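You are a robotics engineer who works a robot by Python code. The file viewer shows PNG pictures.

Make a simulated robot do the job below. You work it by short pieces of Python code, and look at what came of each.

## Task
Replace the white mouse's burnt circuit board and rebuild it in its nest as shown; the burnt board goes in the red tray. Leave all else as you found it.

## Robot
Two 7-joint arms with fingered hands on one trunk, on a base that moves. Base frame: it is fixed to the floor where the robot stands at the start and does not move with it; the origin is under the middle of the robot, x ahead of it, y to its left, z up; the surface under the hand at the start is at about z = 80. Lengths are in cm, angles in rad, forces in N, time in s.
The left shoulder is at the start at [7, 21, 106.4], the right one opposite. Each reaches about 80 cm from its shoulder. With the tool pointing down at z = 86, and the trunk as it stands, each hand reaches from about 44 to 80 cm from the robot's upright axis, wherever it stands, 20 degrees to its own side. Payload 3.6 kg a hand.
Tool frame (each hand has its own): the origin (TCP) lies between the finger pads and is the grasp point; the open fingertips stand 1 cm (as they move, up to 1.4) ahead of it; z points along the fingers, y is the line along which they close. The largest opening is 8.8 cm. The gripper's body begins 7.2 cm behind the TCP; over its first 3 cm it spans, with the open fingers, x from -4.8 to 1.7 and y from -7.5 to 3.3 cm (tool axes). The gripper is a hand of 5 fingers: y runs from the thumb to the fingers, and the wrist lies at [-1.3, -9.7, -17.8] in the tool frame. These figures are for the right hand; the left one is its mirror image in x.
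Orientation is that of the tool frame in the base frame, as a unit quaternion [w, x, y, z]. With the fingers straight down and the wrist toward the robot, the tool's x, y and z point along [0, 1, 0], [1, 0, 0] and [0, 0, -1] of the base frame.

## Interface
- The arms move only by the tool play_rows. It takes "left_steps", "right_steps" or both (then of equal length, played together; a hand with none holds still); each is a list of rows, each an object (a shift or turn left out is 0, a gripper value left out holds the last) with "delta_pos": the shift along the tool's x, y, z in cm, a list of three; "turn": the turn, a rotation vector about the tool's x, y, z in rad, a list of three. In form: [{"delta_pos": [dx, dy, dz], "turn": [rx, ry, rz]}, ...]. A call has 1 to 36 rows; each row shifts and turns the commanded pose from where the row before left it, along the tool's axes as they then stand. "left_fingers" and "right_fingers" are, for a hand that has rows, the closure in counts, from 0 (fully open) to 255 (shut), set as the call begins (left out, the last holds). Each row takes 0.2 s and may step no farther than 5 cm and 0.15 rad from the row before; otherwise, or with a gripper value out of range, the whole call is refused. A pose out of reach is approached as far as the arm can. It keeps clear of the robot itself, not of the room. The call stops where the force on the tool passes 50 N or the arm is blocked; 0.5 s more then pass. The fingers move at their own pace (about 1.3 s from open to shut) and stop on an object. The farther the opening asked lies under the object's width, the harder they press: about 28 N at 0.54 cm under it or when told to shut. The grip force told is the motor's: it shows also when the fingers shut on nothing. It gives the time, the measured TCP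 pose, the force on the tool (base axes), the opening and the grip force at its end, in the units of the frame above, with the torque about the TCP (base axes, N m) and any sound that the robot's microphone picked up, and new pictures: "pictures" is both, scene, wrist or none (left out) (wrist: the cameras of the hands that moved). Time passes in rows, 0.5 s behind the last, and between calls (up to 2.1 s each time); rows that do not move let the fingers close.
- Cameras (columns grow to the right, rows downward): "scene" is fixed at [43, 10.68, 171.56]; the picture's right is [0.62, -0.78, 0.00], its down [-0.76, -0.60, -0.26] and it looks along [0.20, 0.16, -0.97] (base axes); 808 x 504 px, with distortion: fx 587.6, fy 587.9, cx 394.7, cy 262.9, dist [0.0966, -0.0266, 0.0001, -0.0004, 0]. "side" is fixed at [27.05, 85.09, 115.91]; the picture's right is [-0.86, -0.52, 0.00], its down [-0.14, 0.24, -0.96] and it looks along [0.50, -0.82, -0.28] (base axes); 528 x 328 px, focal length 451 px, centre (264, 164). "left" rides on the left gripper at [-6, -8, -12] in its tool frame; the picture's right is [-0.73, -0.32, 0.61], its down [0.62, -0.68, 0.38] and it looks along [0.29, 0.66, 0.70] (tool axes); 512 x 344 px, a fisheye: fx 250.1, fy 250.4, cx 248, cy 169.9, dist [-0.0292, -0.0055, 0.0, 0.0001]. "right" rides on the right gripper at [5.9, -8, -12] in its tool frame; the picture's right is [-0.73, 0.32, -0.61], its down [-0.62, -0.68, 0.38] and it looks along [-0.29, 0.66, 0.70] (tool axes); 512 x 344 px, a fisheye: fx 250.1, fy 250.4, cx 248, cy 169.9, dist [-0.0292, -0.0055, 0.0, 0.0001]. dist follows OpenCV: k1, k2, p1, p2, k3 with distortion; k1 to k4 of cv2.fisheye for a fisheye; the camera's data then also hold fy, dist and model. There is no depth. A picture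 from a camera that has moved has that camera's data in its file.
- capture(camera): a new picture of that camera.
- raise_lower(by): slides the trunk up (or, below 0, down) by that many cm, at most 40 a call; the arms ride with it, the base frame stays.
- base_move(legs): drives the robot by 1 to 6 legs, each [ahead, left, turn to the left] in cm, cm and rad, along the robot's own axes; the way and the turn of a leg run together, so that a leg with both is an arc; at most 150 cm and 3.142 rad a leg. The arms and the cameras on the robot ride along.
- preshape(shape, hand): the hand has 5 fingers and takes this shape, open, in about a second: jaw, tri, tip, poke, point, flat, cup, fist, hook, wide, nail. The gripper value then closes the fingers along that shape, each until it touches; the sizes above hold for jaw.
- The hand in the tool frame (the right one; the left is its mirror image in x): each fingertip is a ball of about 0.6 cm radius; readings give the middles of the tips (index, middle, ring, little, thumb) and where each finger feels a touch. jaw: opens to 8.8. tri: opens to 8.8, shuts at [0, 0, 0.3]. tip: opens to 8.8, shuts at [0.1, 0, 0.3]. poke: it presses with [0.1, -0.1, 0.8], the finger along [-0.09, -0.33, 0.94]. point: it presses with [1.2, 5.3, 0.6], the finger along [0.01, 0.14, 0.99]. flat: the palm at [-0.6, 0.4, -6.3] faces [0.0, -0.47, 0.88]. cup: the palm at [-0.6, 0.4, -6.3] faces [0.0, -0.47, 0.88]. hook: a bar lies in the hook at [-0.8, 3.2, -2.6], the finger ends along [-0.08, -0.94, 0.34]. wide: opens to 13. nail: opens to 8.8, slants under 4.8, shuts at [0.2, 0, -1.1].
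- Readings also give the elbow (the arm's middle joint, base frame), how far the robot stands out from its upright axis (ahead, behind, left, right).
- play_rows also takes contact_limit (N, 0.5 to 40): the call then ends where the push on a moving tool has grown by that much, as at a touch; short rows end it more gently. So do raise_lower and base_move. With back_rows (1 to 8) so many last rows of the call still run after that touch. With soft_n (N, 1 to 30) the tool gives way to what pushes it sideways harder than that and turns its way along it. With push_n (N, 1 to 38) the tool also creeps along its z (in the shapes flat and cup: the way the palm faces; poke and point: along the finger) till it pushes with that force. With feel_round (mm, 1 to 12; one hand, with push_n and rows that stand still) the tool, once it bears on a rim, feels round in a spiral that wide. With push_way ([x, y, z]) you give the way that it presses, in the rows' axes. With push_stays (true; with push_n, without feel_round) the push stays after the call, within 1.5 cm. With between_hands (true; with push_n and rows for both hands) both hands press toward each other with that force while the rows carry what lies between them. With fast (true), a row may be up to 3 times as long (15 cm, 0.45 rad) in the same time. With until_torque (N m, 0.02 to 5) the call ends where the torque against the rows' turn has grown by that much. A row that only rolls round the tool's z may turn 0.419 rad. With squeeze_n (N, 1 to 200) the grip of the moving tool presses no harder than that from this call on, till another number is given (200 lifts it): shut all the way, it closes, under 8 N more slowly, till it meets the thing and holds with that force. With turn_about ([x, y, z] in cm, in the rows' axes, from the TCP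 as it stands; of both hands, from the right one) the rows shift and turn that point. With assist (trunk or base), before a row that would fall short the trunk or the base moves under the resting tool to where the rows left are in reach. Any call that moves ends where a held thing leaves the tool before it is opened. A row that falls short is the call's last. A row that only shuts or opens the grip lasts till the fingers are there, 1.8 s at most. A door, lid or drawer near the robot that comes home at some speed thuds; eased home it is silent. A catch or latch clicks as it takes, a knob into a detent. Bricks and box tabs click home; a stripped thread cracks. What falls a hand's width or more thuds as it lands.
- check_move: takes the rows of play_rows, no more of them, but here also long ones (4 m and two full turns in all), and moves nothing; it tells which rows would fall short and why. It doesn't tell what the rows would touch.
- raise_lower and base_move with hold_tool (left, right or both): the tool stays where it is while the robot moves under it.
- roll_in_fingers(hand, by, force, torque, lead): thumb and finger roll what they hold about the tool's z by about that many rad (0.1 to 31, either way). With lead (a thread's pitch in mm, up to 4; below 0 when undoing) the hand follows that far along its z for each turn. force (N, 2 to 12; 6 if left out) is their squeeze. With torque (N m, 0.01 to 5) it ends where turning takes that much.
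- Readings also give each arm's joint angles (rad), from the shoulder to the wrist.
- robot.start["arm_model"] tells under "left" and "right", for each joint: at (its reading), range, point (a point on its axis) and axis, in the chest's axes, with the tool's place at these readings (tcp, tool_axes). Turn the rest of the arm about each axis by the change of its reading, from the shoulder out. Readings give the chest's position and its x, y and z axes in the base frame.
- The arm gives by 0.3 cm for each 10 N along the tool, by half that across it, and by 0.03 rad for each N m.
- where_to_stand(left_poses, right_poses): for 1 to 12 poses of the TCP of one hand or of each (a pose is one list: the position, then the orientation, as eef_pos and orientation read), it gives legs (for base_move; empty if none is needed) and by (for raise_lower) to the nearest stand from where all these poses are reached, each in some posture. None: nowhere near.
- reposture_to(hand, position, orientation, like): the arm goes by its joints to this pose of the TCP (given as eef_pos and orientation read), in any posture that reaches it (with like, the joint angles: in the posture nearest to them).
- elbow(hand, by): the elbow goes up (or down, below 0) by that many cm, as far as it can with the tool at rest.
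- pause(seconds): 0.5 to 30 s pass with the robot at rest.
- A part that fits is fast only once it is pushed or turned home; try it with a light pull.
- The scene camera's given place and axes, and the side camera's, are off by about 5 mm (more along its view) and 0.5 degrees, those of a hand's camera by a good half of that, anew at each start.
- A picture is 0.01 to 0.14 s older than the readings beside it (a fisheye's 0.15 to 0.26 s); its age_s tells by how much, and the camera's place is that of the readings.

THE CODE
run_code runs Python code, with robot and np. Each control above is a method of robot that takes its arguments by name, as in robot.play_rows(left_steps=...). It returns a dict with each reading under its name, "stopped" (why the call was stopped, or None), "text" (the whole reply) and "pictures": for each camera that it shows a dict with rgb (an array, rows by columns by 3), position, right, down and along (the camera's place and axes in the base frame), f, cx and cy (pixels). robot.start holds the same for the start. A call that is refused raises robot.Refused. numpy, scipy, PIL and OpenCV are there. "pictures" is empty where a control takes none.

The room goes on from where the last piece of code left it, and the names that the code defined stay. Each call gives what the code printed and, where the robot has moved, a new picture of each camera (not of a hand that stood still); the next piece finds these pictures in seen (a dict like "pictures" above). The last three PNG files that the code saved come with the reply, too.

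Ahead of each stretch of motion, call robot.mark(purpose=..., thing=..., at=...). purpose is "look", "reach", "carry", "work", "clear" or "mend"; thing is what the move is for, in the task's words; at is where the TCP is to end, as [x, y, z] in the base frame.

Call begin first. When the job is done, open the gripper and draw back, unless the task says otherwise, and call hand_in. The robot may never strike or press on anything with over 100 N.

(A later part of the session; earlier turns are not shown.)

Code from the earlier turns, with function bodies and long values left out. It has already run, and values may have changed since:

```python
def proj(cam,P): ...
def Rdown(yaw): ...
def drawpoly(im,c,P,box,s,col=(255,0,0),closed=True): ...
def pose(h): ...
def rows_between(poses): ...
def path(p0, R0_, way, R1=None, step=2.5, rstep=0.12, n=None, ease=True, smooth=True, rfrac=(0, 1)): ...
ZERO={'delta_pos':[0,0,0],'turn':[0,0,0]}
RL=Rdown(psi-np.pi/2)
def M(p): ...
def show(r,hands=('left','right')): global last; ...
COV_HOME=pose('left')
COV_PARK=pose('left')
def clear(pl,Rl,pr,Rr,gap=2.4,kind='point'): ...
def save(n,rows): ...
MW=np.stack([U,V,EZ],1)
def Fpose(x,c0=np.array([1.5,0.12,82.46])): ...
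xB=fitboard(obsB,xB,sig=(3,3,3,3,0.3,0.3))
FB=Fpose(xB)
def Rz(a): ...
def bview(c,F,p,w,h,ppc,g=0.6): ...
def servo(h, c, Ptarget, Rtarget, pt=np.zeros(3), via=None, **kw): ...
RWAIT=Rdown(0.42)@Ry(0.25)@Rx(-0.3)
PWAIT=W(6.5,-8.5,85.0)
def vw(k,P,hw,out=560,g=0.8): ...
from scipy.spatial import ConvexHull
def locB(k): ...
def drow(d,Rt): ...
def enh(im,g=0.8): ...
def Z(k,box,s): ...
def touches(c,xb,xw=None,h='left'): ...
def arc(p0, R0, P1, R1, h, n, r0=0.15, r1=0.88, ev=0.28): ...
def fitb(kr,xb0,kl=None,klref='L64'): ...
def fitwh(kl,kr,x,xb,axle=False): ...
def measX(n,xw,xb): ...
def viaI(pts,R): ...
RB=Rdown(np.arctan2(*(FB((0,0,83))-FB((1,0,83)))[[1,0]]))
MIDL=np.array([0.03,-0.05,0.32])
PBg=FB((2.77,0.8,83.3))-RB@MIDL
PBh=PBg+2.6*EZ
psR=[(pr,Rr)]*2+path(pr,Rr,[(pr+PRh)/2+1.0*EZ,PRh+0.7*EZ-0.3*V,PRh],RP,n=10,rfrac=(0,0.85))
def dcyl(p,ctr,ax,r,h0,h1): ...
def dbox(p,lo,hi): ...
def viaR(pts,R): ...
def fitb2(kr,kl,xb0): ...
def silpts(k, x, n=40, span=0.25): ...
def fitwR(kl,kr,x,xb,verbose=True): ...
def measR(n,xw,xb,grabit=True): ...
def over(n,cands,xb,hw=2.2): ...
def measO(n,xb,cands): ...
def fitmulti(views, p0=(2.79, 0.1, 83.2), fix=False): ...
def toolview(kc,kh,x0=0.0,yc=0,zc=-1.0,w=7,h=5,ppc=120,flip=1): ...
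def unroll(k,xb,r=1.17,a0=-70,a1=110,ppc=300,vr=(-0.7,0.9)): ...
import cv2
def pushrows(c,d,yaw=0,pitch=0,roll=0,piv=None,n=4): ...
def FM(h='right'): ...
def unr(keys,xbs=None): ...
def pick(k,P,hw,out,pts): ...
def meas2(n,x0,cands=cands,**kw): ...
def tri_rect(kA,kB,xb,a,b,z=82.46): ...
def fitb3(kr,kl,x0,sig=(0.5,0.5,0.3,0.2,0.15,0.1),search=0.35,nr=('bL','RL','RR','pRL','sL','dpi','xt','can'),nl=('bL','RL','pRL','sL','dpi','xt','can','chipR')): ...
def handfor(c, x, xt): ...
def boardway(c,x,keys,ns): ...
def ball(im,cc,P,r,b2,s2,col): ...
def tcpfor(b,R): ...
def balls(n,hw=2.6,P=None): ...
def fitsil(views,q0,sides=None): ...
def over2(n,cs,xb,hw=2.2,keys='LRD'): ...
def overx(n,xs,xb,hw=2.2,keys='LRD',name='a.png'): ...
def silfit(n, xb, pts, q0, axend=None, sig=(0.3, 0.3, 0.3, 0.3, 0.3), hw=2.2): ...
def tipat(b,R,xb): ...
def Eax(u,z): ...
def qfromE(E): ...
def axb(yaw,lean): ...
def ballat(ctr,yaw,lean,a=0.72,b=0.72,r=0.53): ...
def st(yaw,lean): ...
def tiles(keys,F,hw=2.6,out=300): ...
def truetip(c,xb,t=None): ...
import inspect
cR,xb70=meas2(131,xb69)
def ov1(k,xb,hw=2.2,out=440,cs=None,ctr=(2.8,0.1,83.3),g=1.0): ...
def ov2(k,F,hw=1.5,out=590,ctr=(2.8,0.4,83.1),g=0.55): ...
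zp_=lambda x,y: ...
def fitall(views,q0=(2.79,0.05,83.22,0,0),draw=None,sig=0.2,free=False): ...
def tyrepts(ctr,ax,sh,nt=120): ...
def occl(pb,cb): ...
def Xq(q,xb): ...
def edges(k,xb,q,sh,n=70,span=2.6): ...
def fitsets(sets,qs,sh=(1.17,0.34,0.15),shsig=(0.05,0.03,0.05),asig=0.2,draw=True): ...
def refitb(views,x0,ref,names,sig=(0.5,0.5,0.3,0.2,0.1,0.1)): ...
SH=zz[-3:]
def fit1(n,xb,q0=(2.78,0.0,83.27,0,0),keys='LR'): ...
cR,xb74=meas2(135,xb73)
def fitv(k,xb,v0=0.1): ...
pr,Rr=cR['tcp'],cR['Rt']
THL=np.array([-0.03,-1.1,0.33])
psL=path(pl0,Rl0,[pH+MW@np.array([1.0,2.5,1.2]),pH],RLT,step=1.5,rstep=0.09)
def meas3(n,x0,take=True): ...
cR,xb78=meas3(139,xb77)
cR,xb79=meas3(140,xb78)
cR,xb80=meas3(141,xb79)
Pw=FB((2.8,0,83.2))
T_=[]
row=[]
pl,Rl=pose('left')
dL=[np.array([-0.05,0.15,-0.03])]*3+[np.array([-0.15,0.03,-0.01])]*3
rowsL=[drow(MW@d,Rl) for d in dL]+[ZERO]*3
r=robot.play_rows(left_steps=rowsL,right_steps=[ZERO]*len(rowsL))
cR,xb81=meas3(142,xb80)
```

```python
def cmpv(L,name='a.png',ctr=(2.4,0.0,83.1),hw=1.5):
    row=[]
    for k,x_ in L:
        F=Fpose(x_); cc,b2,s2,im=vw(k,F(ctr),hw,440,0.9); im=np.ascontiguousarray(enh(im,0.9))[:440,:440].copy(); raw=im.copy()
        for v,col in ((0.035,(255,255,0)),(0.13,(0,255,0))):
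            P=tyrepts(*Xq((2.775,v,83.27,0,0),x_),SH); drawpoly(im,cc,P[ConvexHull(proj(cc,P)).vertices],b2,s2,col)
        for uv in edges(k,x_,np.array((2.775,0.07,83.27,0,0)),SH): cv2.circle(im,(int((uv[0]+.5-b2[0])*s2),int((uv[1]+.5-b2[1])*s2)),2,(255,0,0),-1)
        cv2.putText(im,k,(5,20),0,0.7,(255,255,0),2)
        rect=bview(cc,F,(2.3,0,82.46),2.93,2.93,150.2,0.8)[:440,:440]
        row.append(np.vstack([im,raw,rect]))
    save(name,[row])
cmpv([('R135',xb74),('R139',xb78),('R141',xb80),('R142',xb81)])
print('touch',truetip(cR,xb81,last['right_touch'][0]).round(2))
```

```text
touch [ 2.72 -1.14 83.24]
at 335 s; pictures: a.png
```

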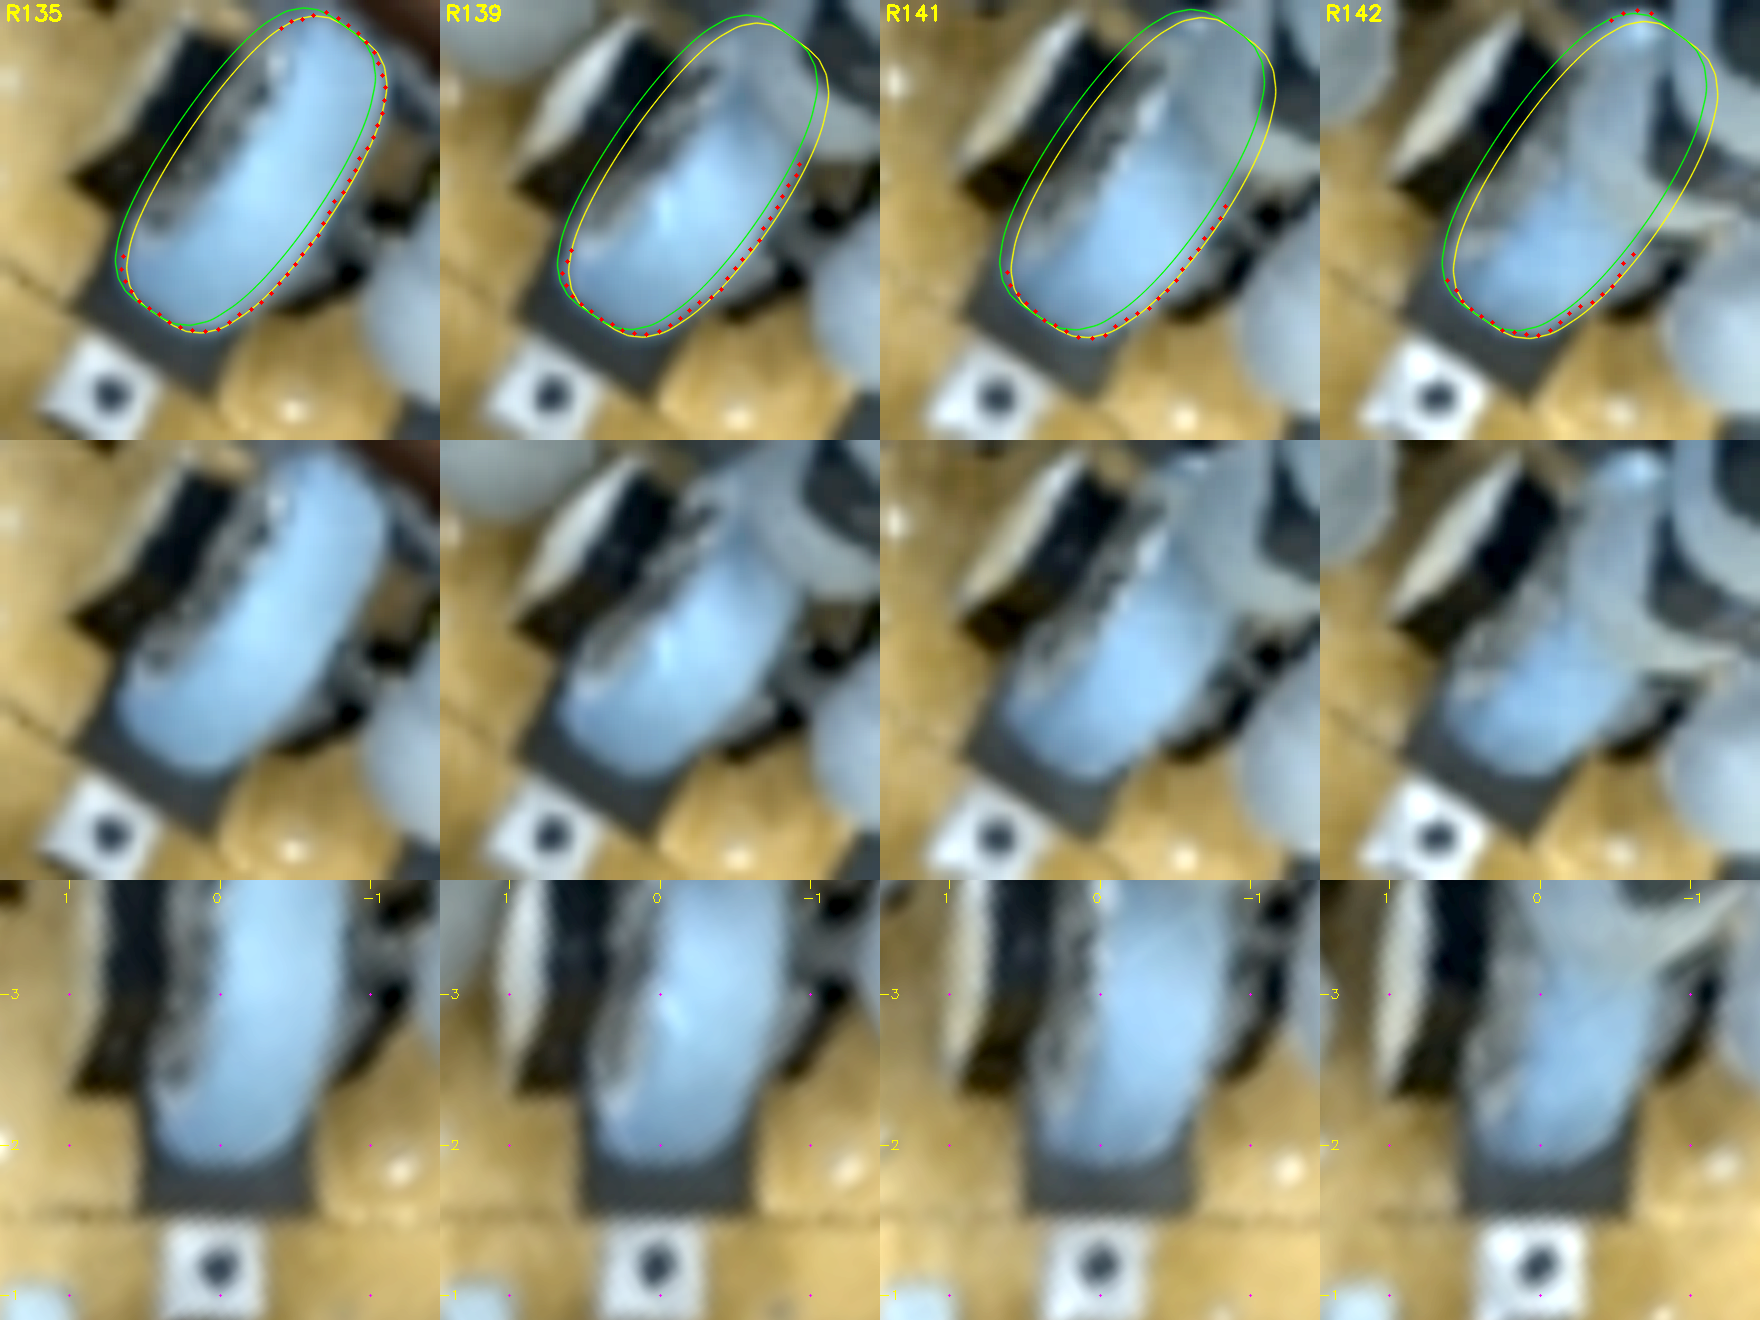

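```python
pl,Rl=pose('left')
dL=[np.array([0.1,0.13,-0.035])]*5
rowsL=[drow(MW@d,Rl) for d in dL]+[ZERO]*3
rowsR=pushrows(cR,(0.35,0.1,0.0),n=5)+[ZERO]*3
robot.mark(purpose="work",thing="scroll wheel (press it left into the hole)",at=[float(a) for a in pl+MW@np.sum(dL,0)])
r=robot.play_rows(left_steps=rowsL,right_steps=rowsR); show(r); FM(); FM('left')
cR,xb82=meas3(143,xb81); print('v %.3f n %d rms %.2f'%fitv('R143',xb82,0.07)); print(truetip(cR,xb82).round(2),'touch',truetip(cR,xb82,last['right_touch'][0]).round(2))
cmpv([('R135',xb74),('R141',xb80),('R142',xb81),('R143',xb82)],'b.png')
```

```text
t 337.7 stopped: None
  left [58.04, 20.84, 84.37] M [ 2.22  1.77 84.37] [0.263, 0.956, 0.123, 0.05] F [-6.7, -15.8, 12.8] T [-0.15, -0.05, -0.24] gap 1.02 grip 0.2 q [0.731, 1.295, -1.433, 2.229, 2.318, -0.033, -1.403]
  right [57.32, 17.78, 84.04] M [ 1.14 -1.18 84.04] [-0.07, 0.669, 0.74, -0.023] F [-9.0, -16.6, 6.2] T [-0.11, -0.03, -0.21] gap 2.11 grip 0.1 q [1.604, 0.108, -1.998, 2.0, -2.286, 1.182, -1.307]
  | left_mean force: [-2.83, -12.03, 12.77]
  | left_touch: [[0.26, 1.42, 0.76], -, -, -, -]
  | right_mean force: [-8.75, -16.86, 5.36]
  | right_touch: [[0.26, 1.74, 0.54], -, -, -, -]
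F(M) [-10.9 -15.4   6.2] T(M) [-0.113 -0.017 -0.21 ]
F(M) [ -8.5 -14.9  12.8] T(M) [-0.155 -0.032 -0.24 ]
R143 14 med 0.14 corr [ 0.009  0.078 -0.082  0.     0.001 -0.001] sd [0.01 0.01 0.03] tcp M [ 1.09 -1.17 84.08]
board [ 0.025  0.121 -0.062  0.03   0.001  0.016] ['bL', 'RL', 'pRL', 'sL', 'dpi', 'can']
left tips [[2.39, 0.2, 84.74], [2.18, 2.46, 83.57]] right tip [ 2.4  -1.35 83.62]
v 0.135 n 19 rms 0.25
[ 2.61 -1.32 83.43] touch [ 2.74 -1.08 83.24]
at 338 s; pictures: scene, side, a.png, b.png
```

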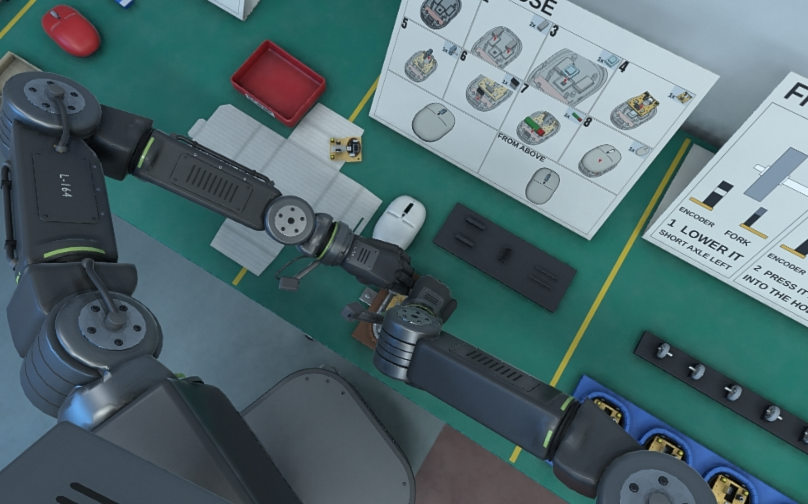

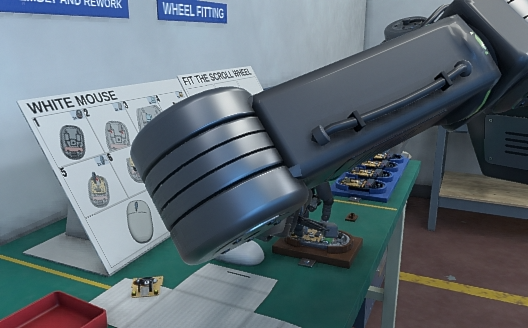

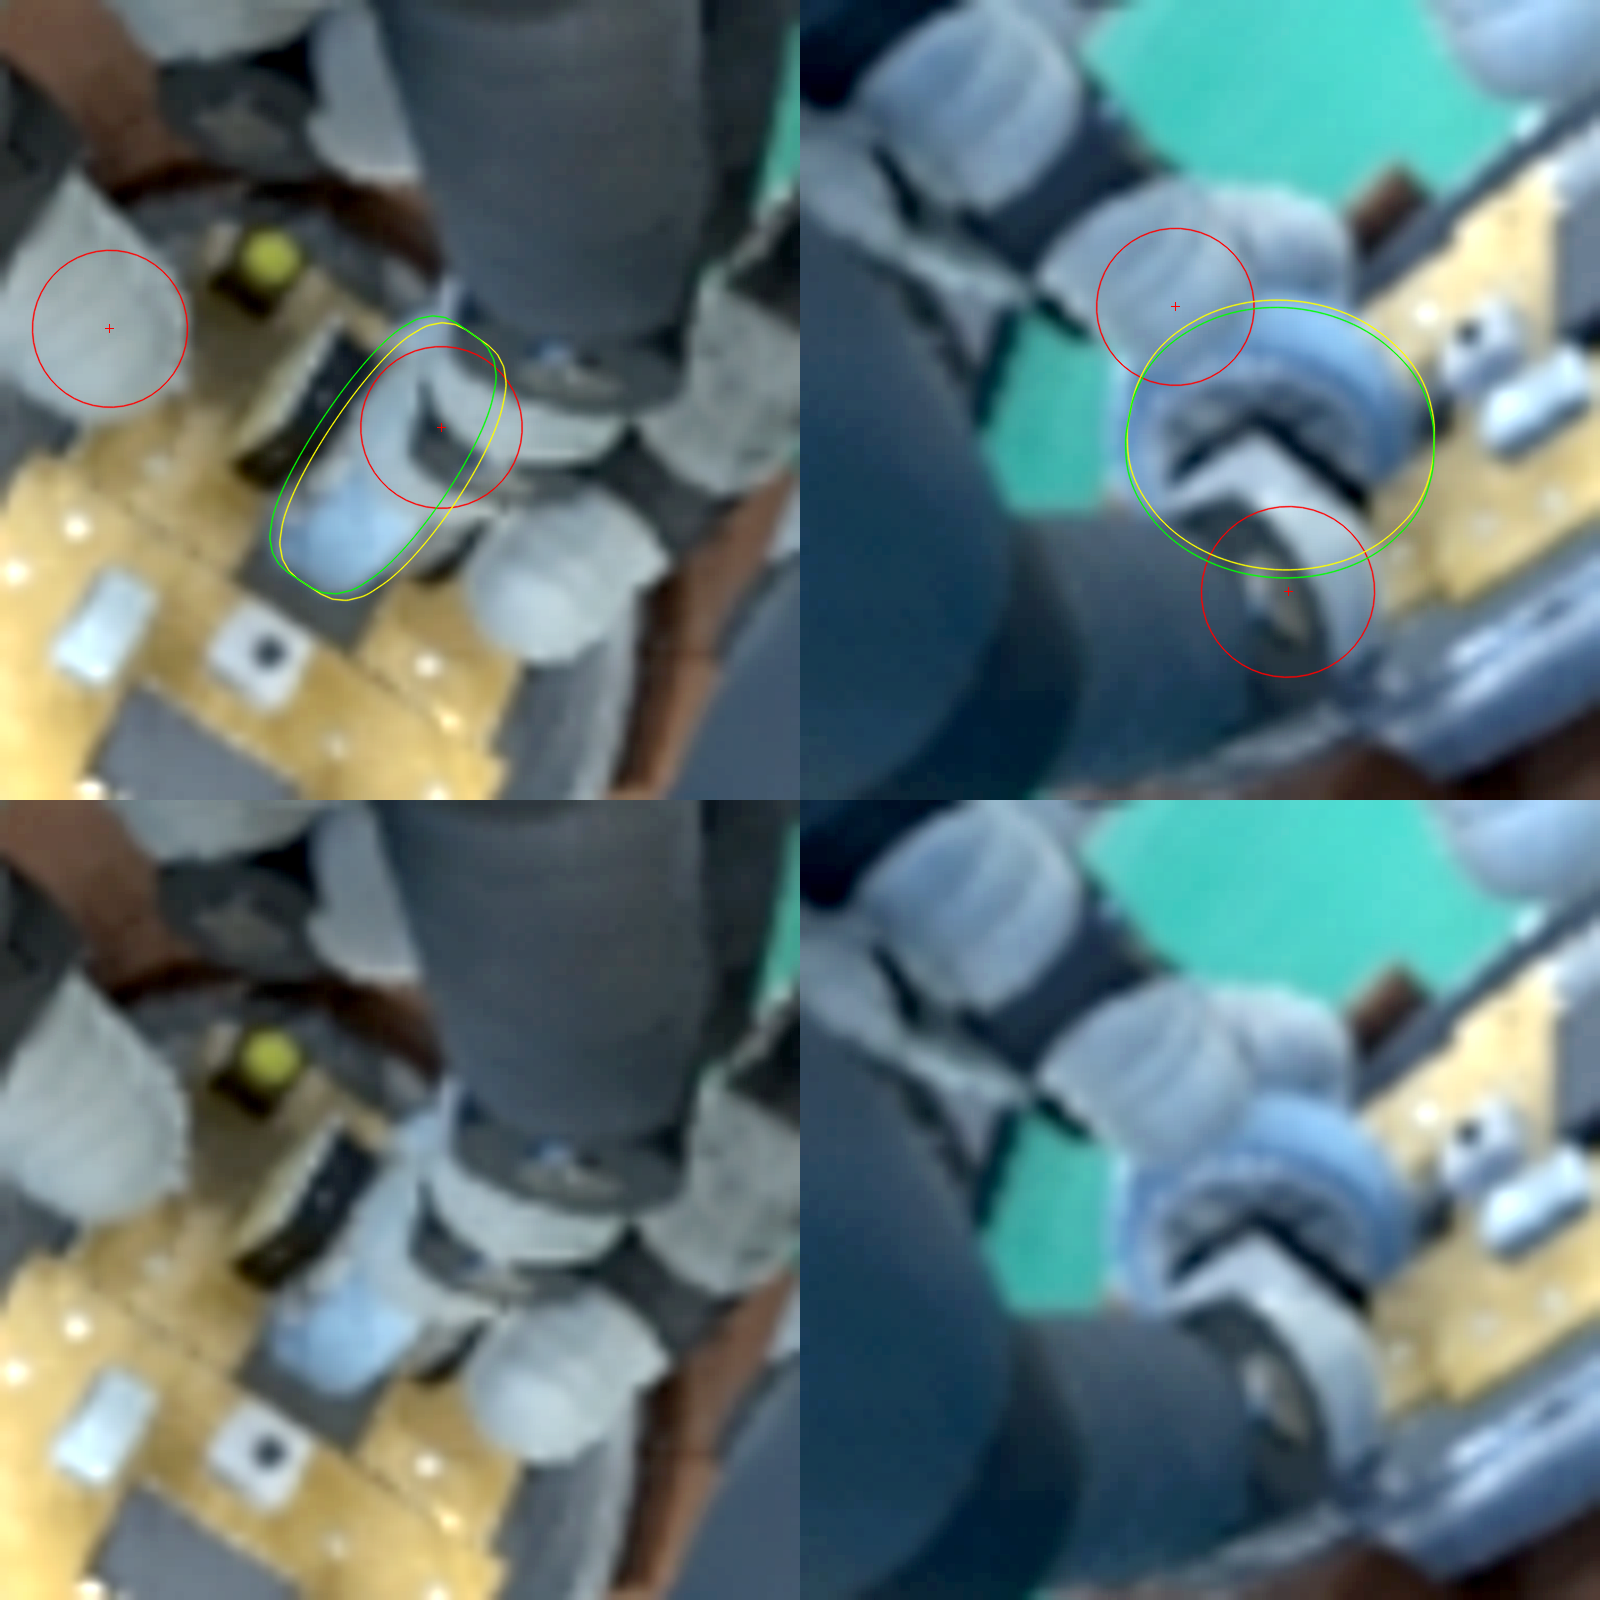

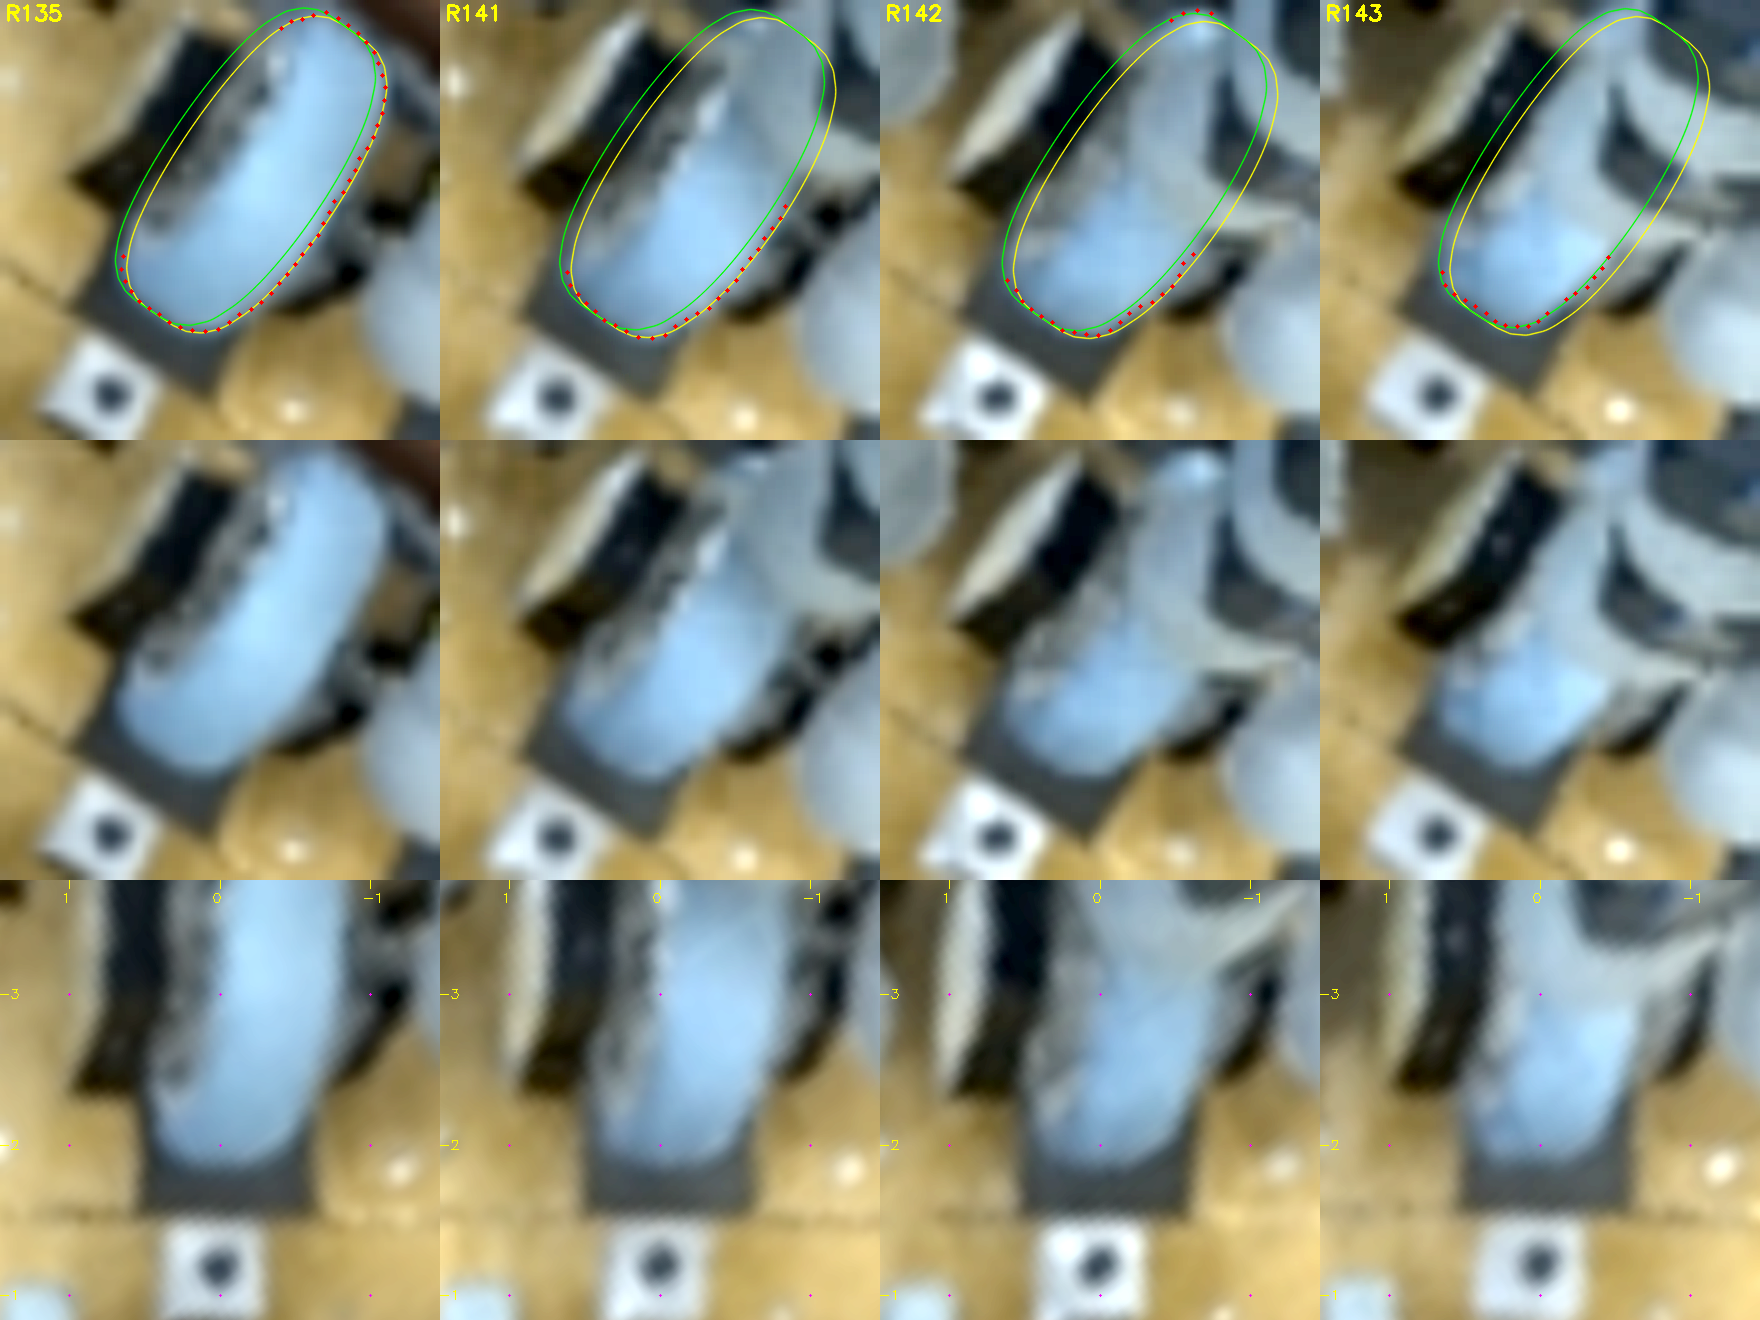

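```python
pl,Rl=pose('left')
dL=[np.array([-0.09,-0.24,0.05])]*5
rowsL=[drow(MW@d,Rl) for d in dL]+[ZERO]*3
rowsR=pushrows(cR,(-0.3,-1.0,0.1),n=3)+pushrows(cR,(-0.05,-0.7,0.1),n=2)+[ZERO]*3
robot.mark(purpose="work",thing="scroll wheel (try the fit with a light pull)",at=[float(a) for a in pl+MW@np.array([0,-0.5,0.05])])
r=robot.play_rows(left_steps=rowsL,right_steps=rowsR); show(r); FM(); FM('left')
cR,xb83=meas3(144,xb82); print('v %.3f n %d rms %.2f'%fitv('R144',xb83,0.1)); print(truetip(cR,xb83).round(2))
cmpv([('R135',xb74),('R142',xb81),('R143',xb82),('R144',xb83)],'b.png')
```

```text
t 340.1 stopped: None
  left [58.15, 19.96, 84.55] M [ 2.22  0.88 84.55] [0.262, 0.955, 0.127, 0.052] F [-3.2, -7.4, 12.8] T [-0.15, -0.04, -0.05] gap 0.88 grip 0.0 q [0.941, 1.269, -1.656, 2.246, 2.33, 0.047, -1.388]
  right [57.59, 16.82, 83.93] M [ 1.29 -2.17 83.93] [-0.072, 0.665, 0.743, -0.022] F [0.1, 0.5, -0.4] T [0.0, 0.0, -0.03] gap 1.92 grip 0.0 q [1.613, 0.159, -2.011, 2.033, -2.306, 1.159, -1.318]
  | left_mean force: [-3.21, -10.09, 14.99]
  | left_touch: [[-0.14, 0.57, 0.56], -, -, -, -]
  | right_mean force: [-0.74, 0.57, 0.86]
F(M) [ 0.2  0.5 -0.4] T(M) [ 0.    0.   -0.03]
F(M) [-4.1 -7.  12.8] T(M) [-0.154 -0.022 -0.05 ]
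R144 14 med 0.12 corr [ 0.033  0.018 -0.064 -0.     0.001 -0.003] sd [0.01 0.01 0.02] tcp M [ 1.26 -2.21 83.99]
board [ 0.041  0.12  -0.047  0.026  0.024  0.019] ['bL', 'RL', 'pRL', 'sL', 'dpi', 'can', 'chipR']
left tips [[1.98, 0.08, 84.69], [2.12, 1.6, 83.7]] right tip [ 2.75 -2.32 83.33]
v 0.117 n 16 rms 0.18
[ 2.74 -2.32 83.39]
at 340 s; pictures: scene, right, left, side, a.png, b.png
```

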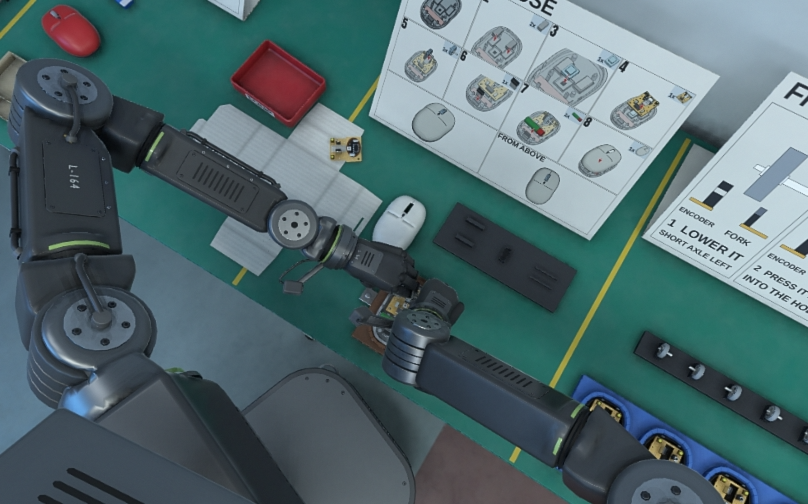

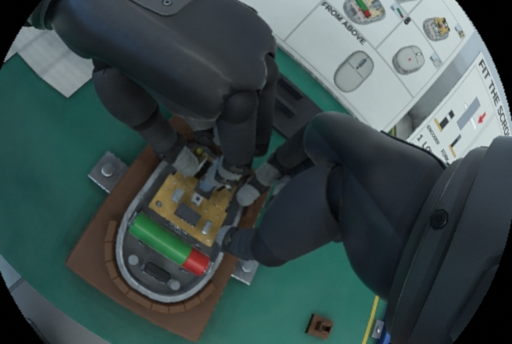

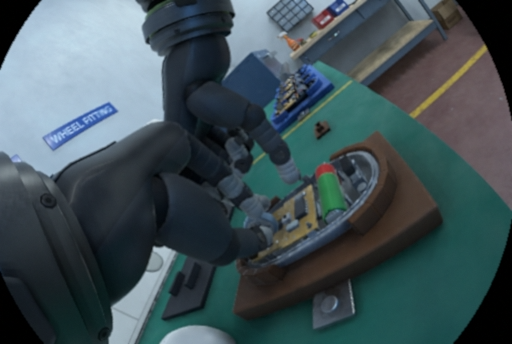

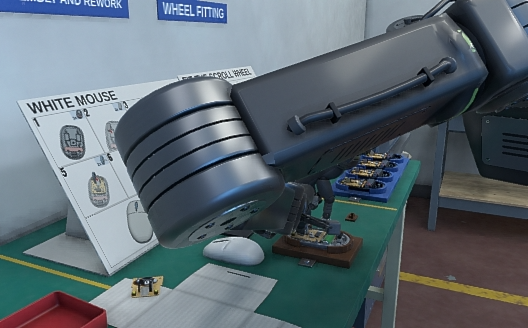

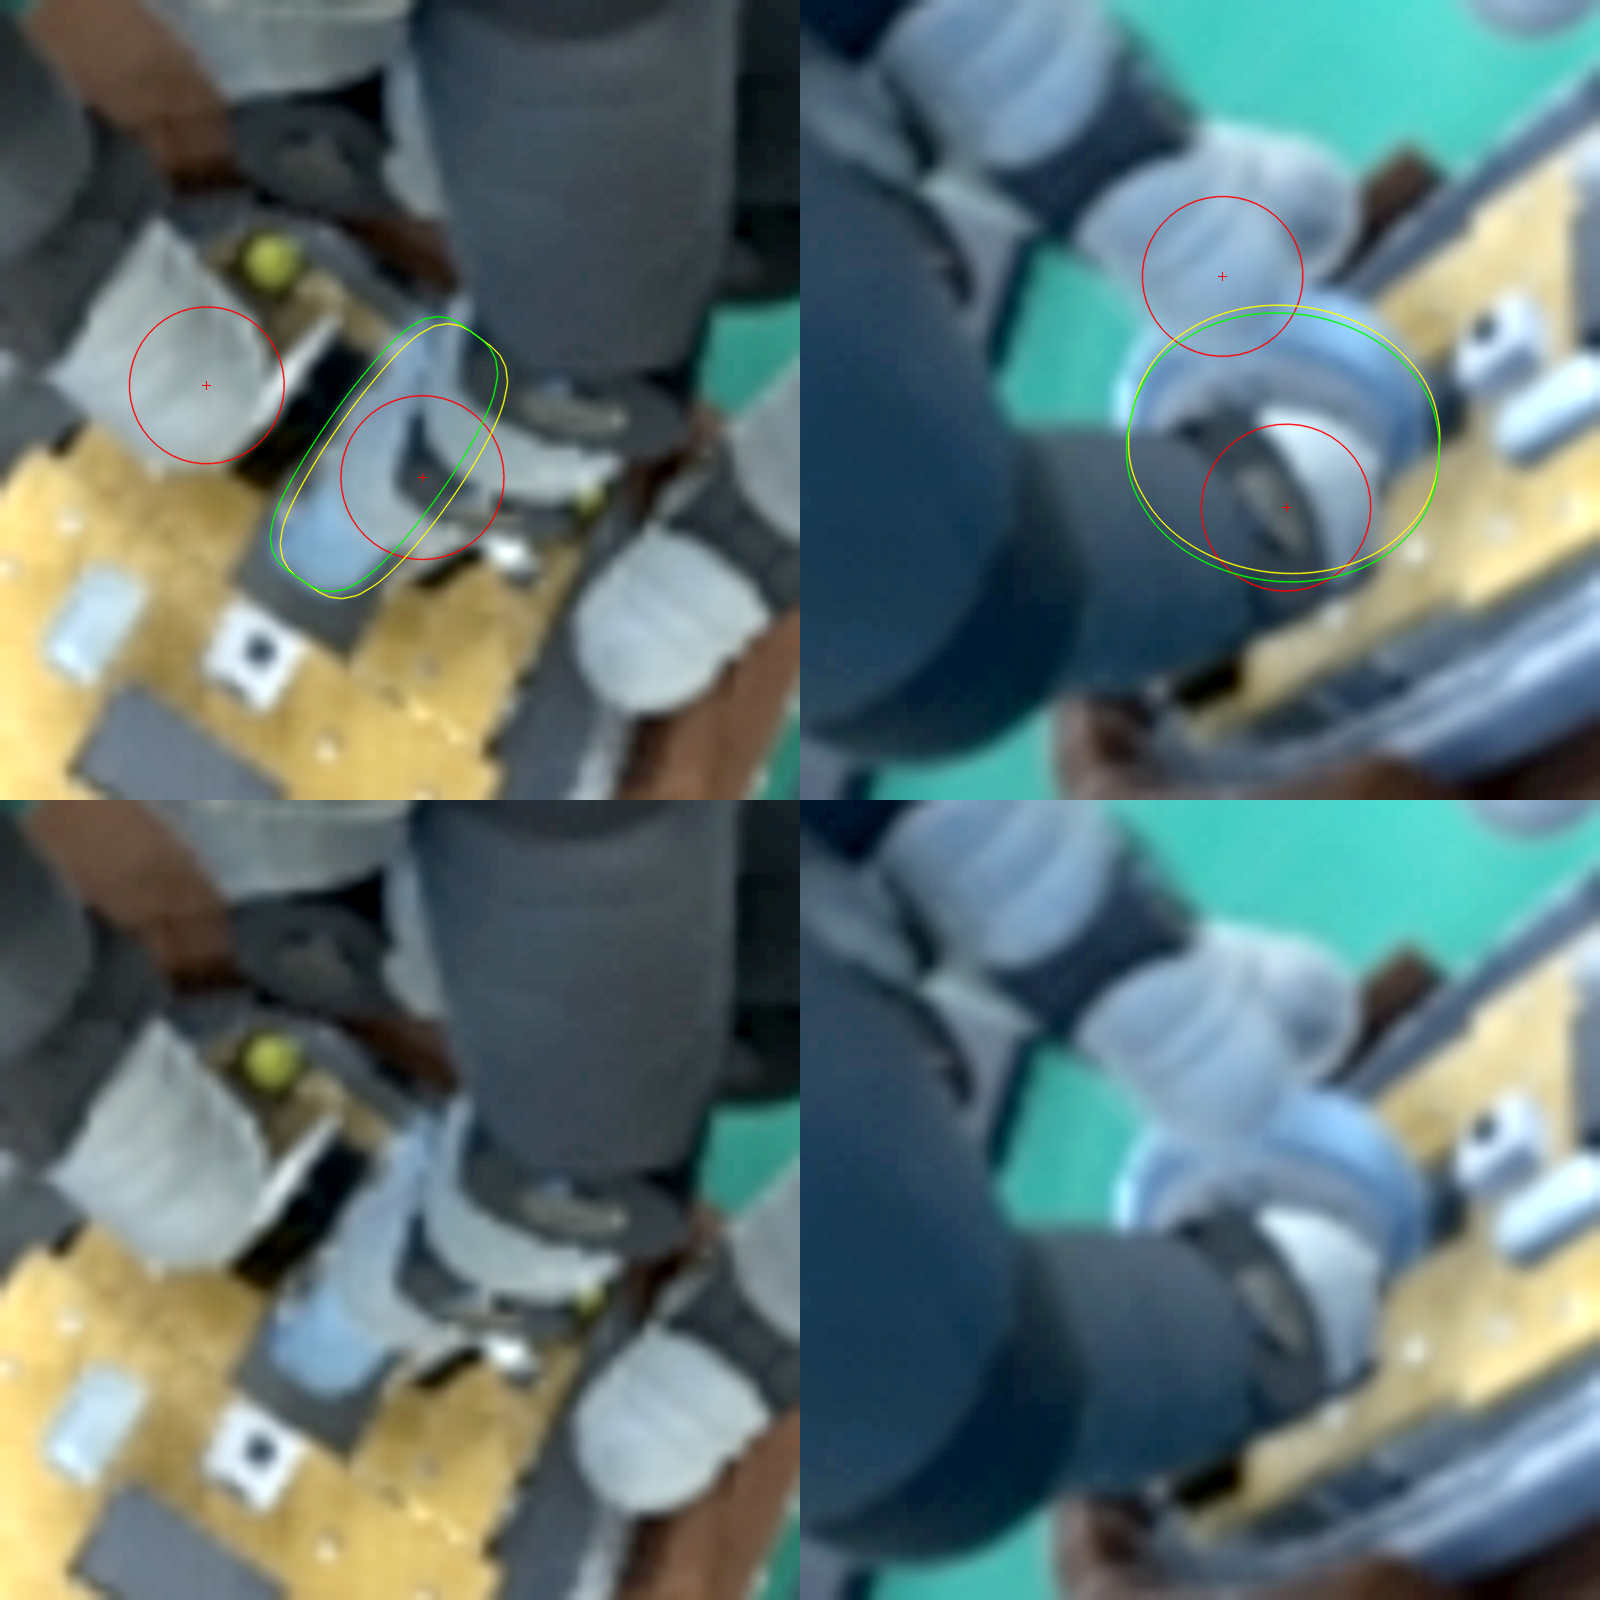

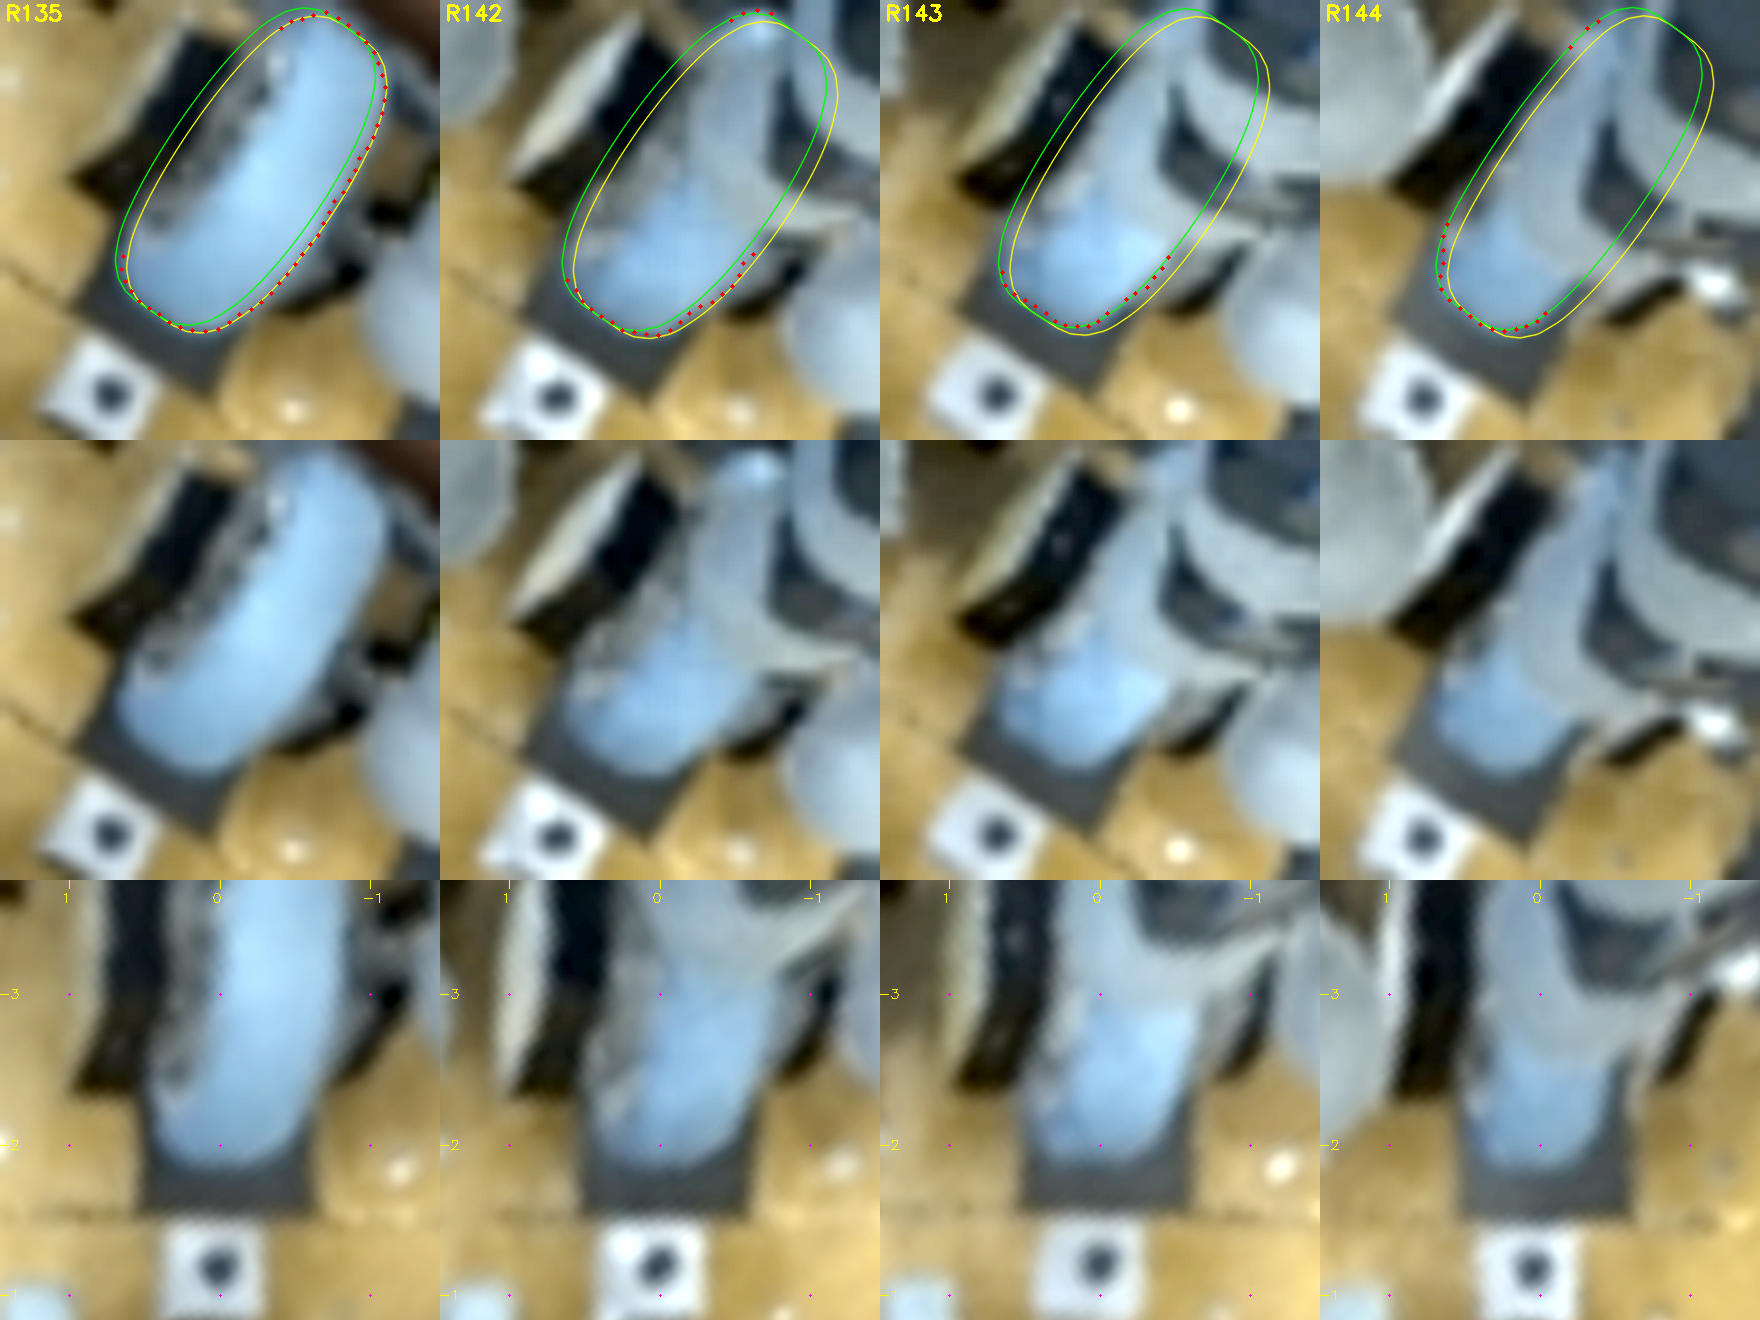

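```python
print('PWAIT',M(PWAIT).round(2),(MW.T@RWAIT).round(2)); print('RL',(MW.T@RL).round(2),M(COV_HOME).round(2) if np.ndim(COV_HOME)==1 else COV_HOME,M(COV_PARK).round(2))
print('RB',RB.round(2),PBg.round(2),PBh.round(2),MIDL,xB)
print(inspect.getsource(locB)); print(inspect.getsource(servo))
pl,Rl=pose('left'); pr,Rr=pose('right')
PW2=PWAIT+MW@np.array([0,-1.5,0.7])
print('cover clear',clear(COV_HOME,RL,PW2,RWAIT,gap=8,kind='tip'))
psR=path(pr,Rr,[pr+MW@np.array([0,-0.5,2.2]),pr+MW@np.array([2,-4,3.2]),PW2],RWAIT,step=1.6,rstep=0.1,rfrac=(0.25,1))
psL=path(pl,Rl,[pl+MW@np.array([0,0.1,1.6]),pl+MW@np.array([1.0,4,3.2])],Rdown(-1.2),step=1.6,rstep=0.1,n=len(psR)-1,rfrac=(0.3,1))
print(len(psL),len(psR))
for (p,R),(p2,R2) in zip(psL,psR): print(M(p).round(1),M(p2).round(1),{k:float(v[0]) for k,v in clear(p,R,p2,R2,gap=1.0,kind='tip').items()},'thumbL',M(p+R@THL).round(1))
print(robot.check_move(left_steps=rows_between(psL),right_steps=rows_between(psR))['text'])
```

```text
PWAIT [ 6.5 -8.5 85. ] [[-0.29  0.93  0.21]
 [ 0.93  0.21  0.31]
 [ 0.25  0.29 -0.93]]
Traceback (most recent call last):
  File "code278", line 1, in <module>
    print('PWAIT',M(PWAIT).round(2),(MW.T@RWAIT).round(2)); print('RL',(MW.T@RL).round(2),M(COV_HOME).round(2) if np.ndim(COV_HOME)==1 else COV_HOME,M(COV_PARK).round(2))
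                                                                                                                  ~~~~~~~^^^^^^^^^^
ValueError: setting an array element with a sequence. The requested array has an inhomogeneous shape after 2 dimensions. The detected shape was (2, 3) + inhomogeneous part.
at 340 s; pictures: none, as the robot has not moved
```

```python
print('RL',(MW.T@RL).round(2)); print('HOME',M(COV_HOME[0]).round(2),(MW.T@COV_HOME[1]).round(3)); print('PARK',M(COV_PARK[0]).round(2),(MW.T@COV_PARK[1]).round(3))
print('RB',RB.round(2),PBg.round(2),PBh.round(2),MIDL,xB)
pl,Rl=pose('left'); pr,Rr=pose('right')
PW2=PWAIT+MW@np.array([0,-1.5,0.7])
print('cover clear',clear(COV_HOME[0],RL,PW2,RWAIT,gap=8,kind='tip'))
psR=path(pr,Rr,[pr+MW@np.array([0,-0.5,2.2]),pr+MW@np.array([2,-4,3.2]),PW2],RWAIT,step=1.6,rstep=0.1,rfrac=(0.25,1))
psL=path(pl,Rl,[pl+MW@np.array([0,0.1,1.6]),pl+MW@np.array([1.0,4,3.2])],Rdown(-1.2),step=1.6,rstep=0.1,n=len(psR)-1,rfrac=(0.3,1))
print(len(psL),len(psR))
for (p,R),(p2,R2) in zip(psL,psR): print(M(p).round(1),M(p2).round(1),{k:float(v[0]) for k,v in clear(p,R,p2,R2,gap=1.0,kind='tip').items()},'thumbL',M(p+R@THL).round(1))
print(robot.check_move(left_steps=rows_between(psL),right_steps=rows_between(psR))['text'])
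```

```text
RL [[ 1.  0.  0.]
 [ 0. -1.  0.]
 [ 0.  0. -1.]]
HOME [ 0.52  0.17 83.49] [[ 1.    -0.002  0.006]
 [-0.002 -1.    -0.   ]
 [ 0.006  0.    -1.   ]]
PARK [13.    7.88 81.19] [[ 0.996  0.     0.092]
 [ 0.    -1.     0.002]
 [ 0.092 -0.002 -0.996]]
RB [[ 0.75  0.67 -0.  ]
 [ 0.67 -0.75 -0.  ]
 [-0.    0.   -1.  ]] [70.76 44.13 81.37] [70.76 44.13 83.97] [ 0.03 -0.05  0.32] [17.42022191 22.64681469 -2.23653101  2.1795391   0.00336165  0.01167114]
cover clear {'all': (np.float64(4.9), np.int64(9), 12), 'cam': (np.float64(14.2), np.int64(4), 4), 'body': (np.float64(6.9), np.int64(3), 11)}
11 11
[ 2.2  0.9 84.6] [ 1.3 -2.2 83.9] {'all': 1.0, 'cam': 8.1, 'body': 1.6} thumbL [ 2.1  1.6 83.7]
[ 2.2  0.9 84.9] [ 1.3 -2.3 84.6] {'all': 1.1, 'cam': 8.4, 'body': 1.7} thumbL [ 2.1  1.7 84. ]
[ 2.2  1.  85.4] [ 1.3 -2.6 85.5] {'all': 1.3, 'cam': 8.9, 'body': 2.1} thumbL [ 2.1  1.7 84.5]
[ 2.3  1.2 85.9] [ 1.7 -3.4 86.2] {'all': 2.3, 'cam': 9.9, 'body': 3.2} thumbL [ 2.2  2.  85. ]
[ 2.4  1.7 86.3] [ 2.3 -4.5 86.7] {'all': 3.9, 'cam': 11.1, 'body': 4.6} thumbL [ 2.3  2.5 85.5]
[ 2.6  2.3 86.7] [ 3.1 -5.7 86.8] {'all': 5.7, 'cam': 12.1, 'body': 6.0} thumbL [ 2.4  3.2 86. ]
[ 2.7  3.  87. ] [ 4.  -6.9 86.7] {'all': 7.3, 'cam': 13.3, 'body': 7.3} thumbL [ 2.5  3.9 86.3]
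[ 2.9  3.6 87.2] [ 4.8 -7.9 86.4] {'all': 8.5, 'cam': 14.5, 'body': 8.5} thumbL [ 2.7  4.6 86.7]
[ 3.   4.2 87.5] [ 5.5 -8.8 86.1] {'all': 9.6, 'cam': 15.7, 'body': 9.6} thumbL [ 2.8  5.2 87. ]
[ 3.1  4.6 87.6] [ 6.1 -9.5 85.9] {'all': 10.5, 'cam': 16.8, 'body': 10.5} thumbL [ 2.9  5.6 87.2]
[ 3.2  4.9 87.8] [  6.5 -10.   85.7] {'all': 11.1, 'cam': 17.5, 'body': 11.1} thumbL [ 2.9  5.9 87.4]
left hand would fall short: row 6, 7, 8, 9, 10 (row 6: joint 3, 5 at its end (1 is at the shoulder); short by 0.4 cm and 0.052 rad; another posture of the arm reaches the last pose; with assist the robot looks for a place from which the rows are in reach)
left fingertips at the last pose, as now bent (base frame): [[59.0, 23.7, 86.9], [59.3, 25.0, 91.2], [60.5, 25.7, 91.8], [61.3, 26.2, 92.4], [58.3, 25.6, 86.9]]
right fingertips at the last pose, as now bent (base frame): [[65.1, 10.3, 85.9], [62.9, 7.6, 89.3], [63.1, 6.0, 89.4], [63.3, 4.9, 89.7], [62.2, 9.2, 85.2]]
at 340 s; pictures: scene, side
```

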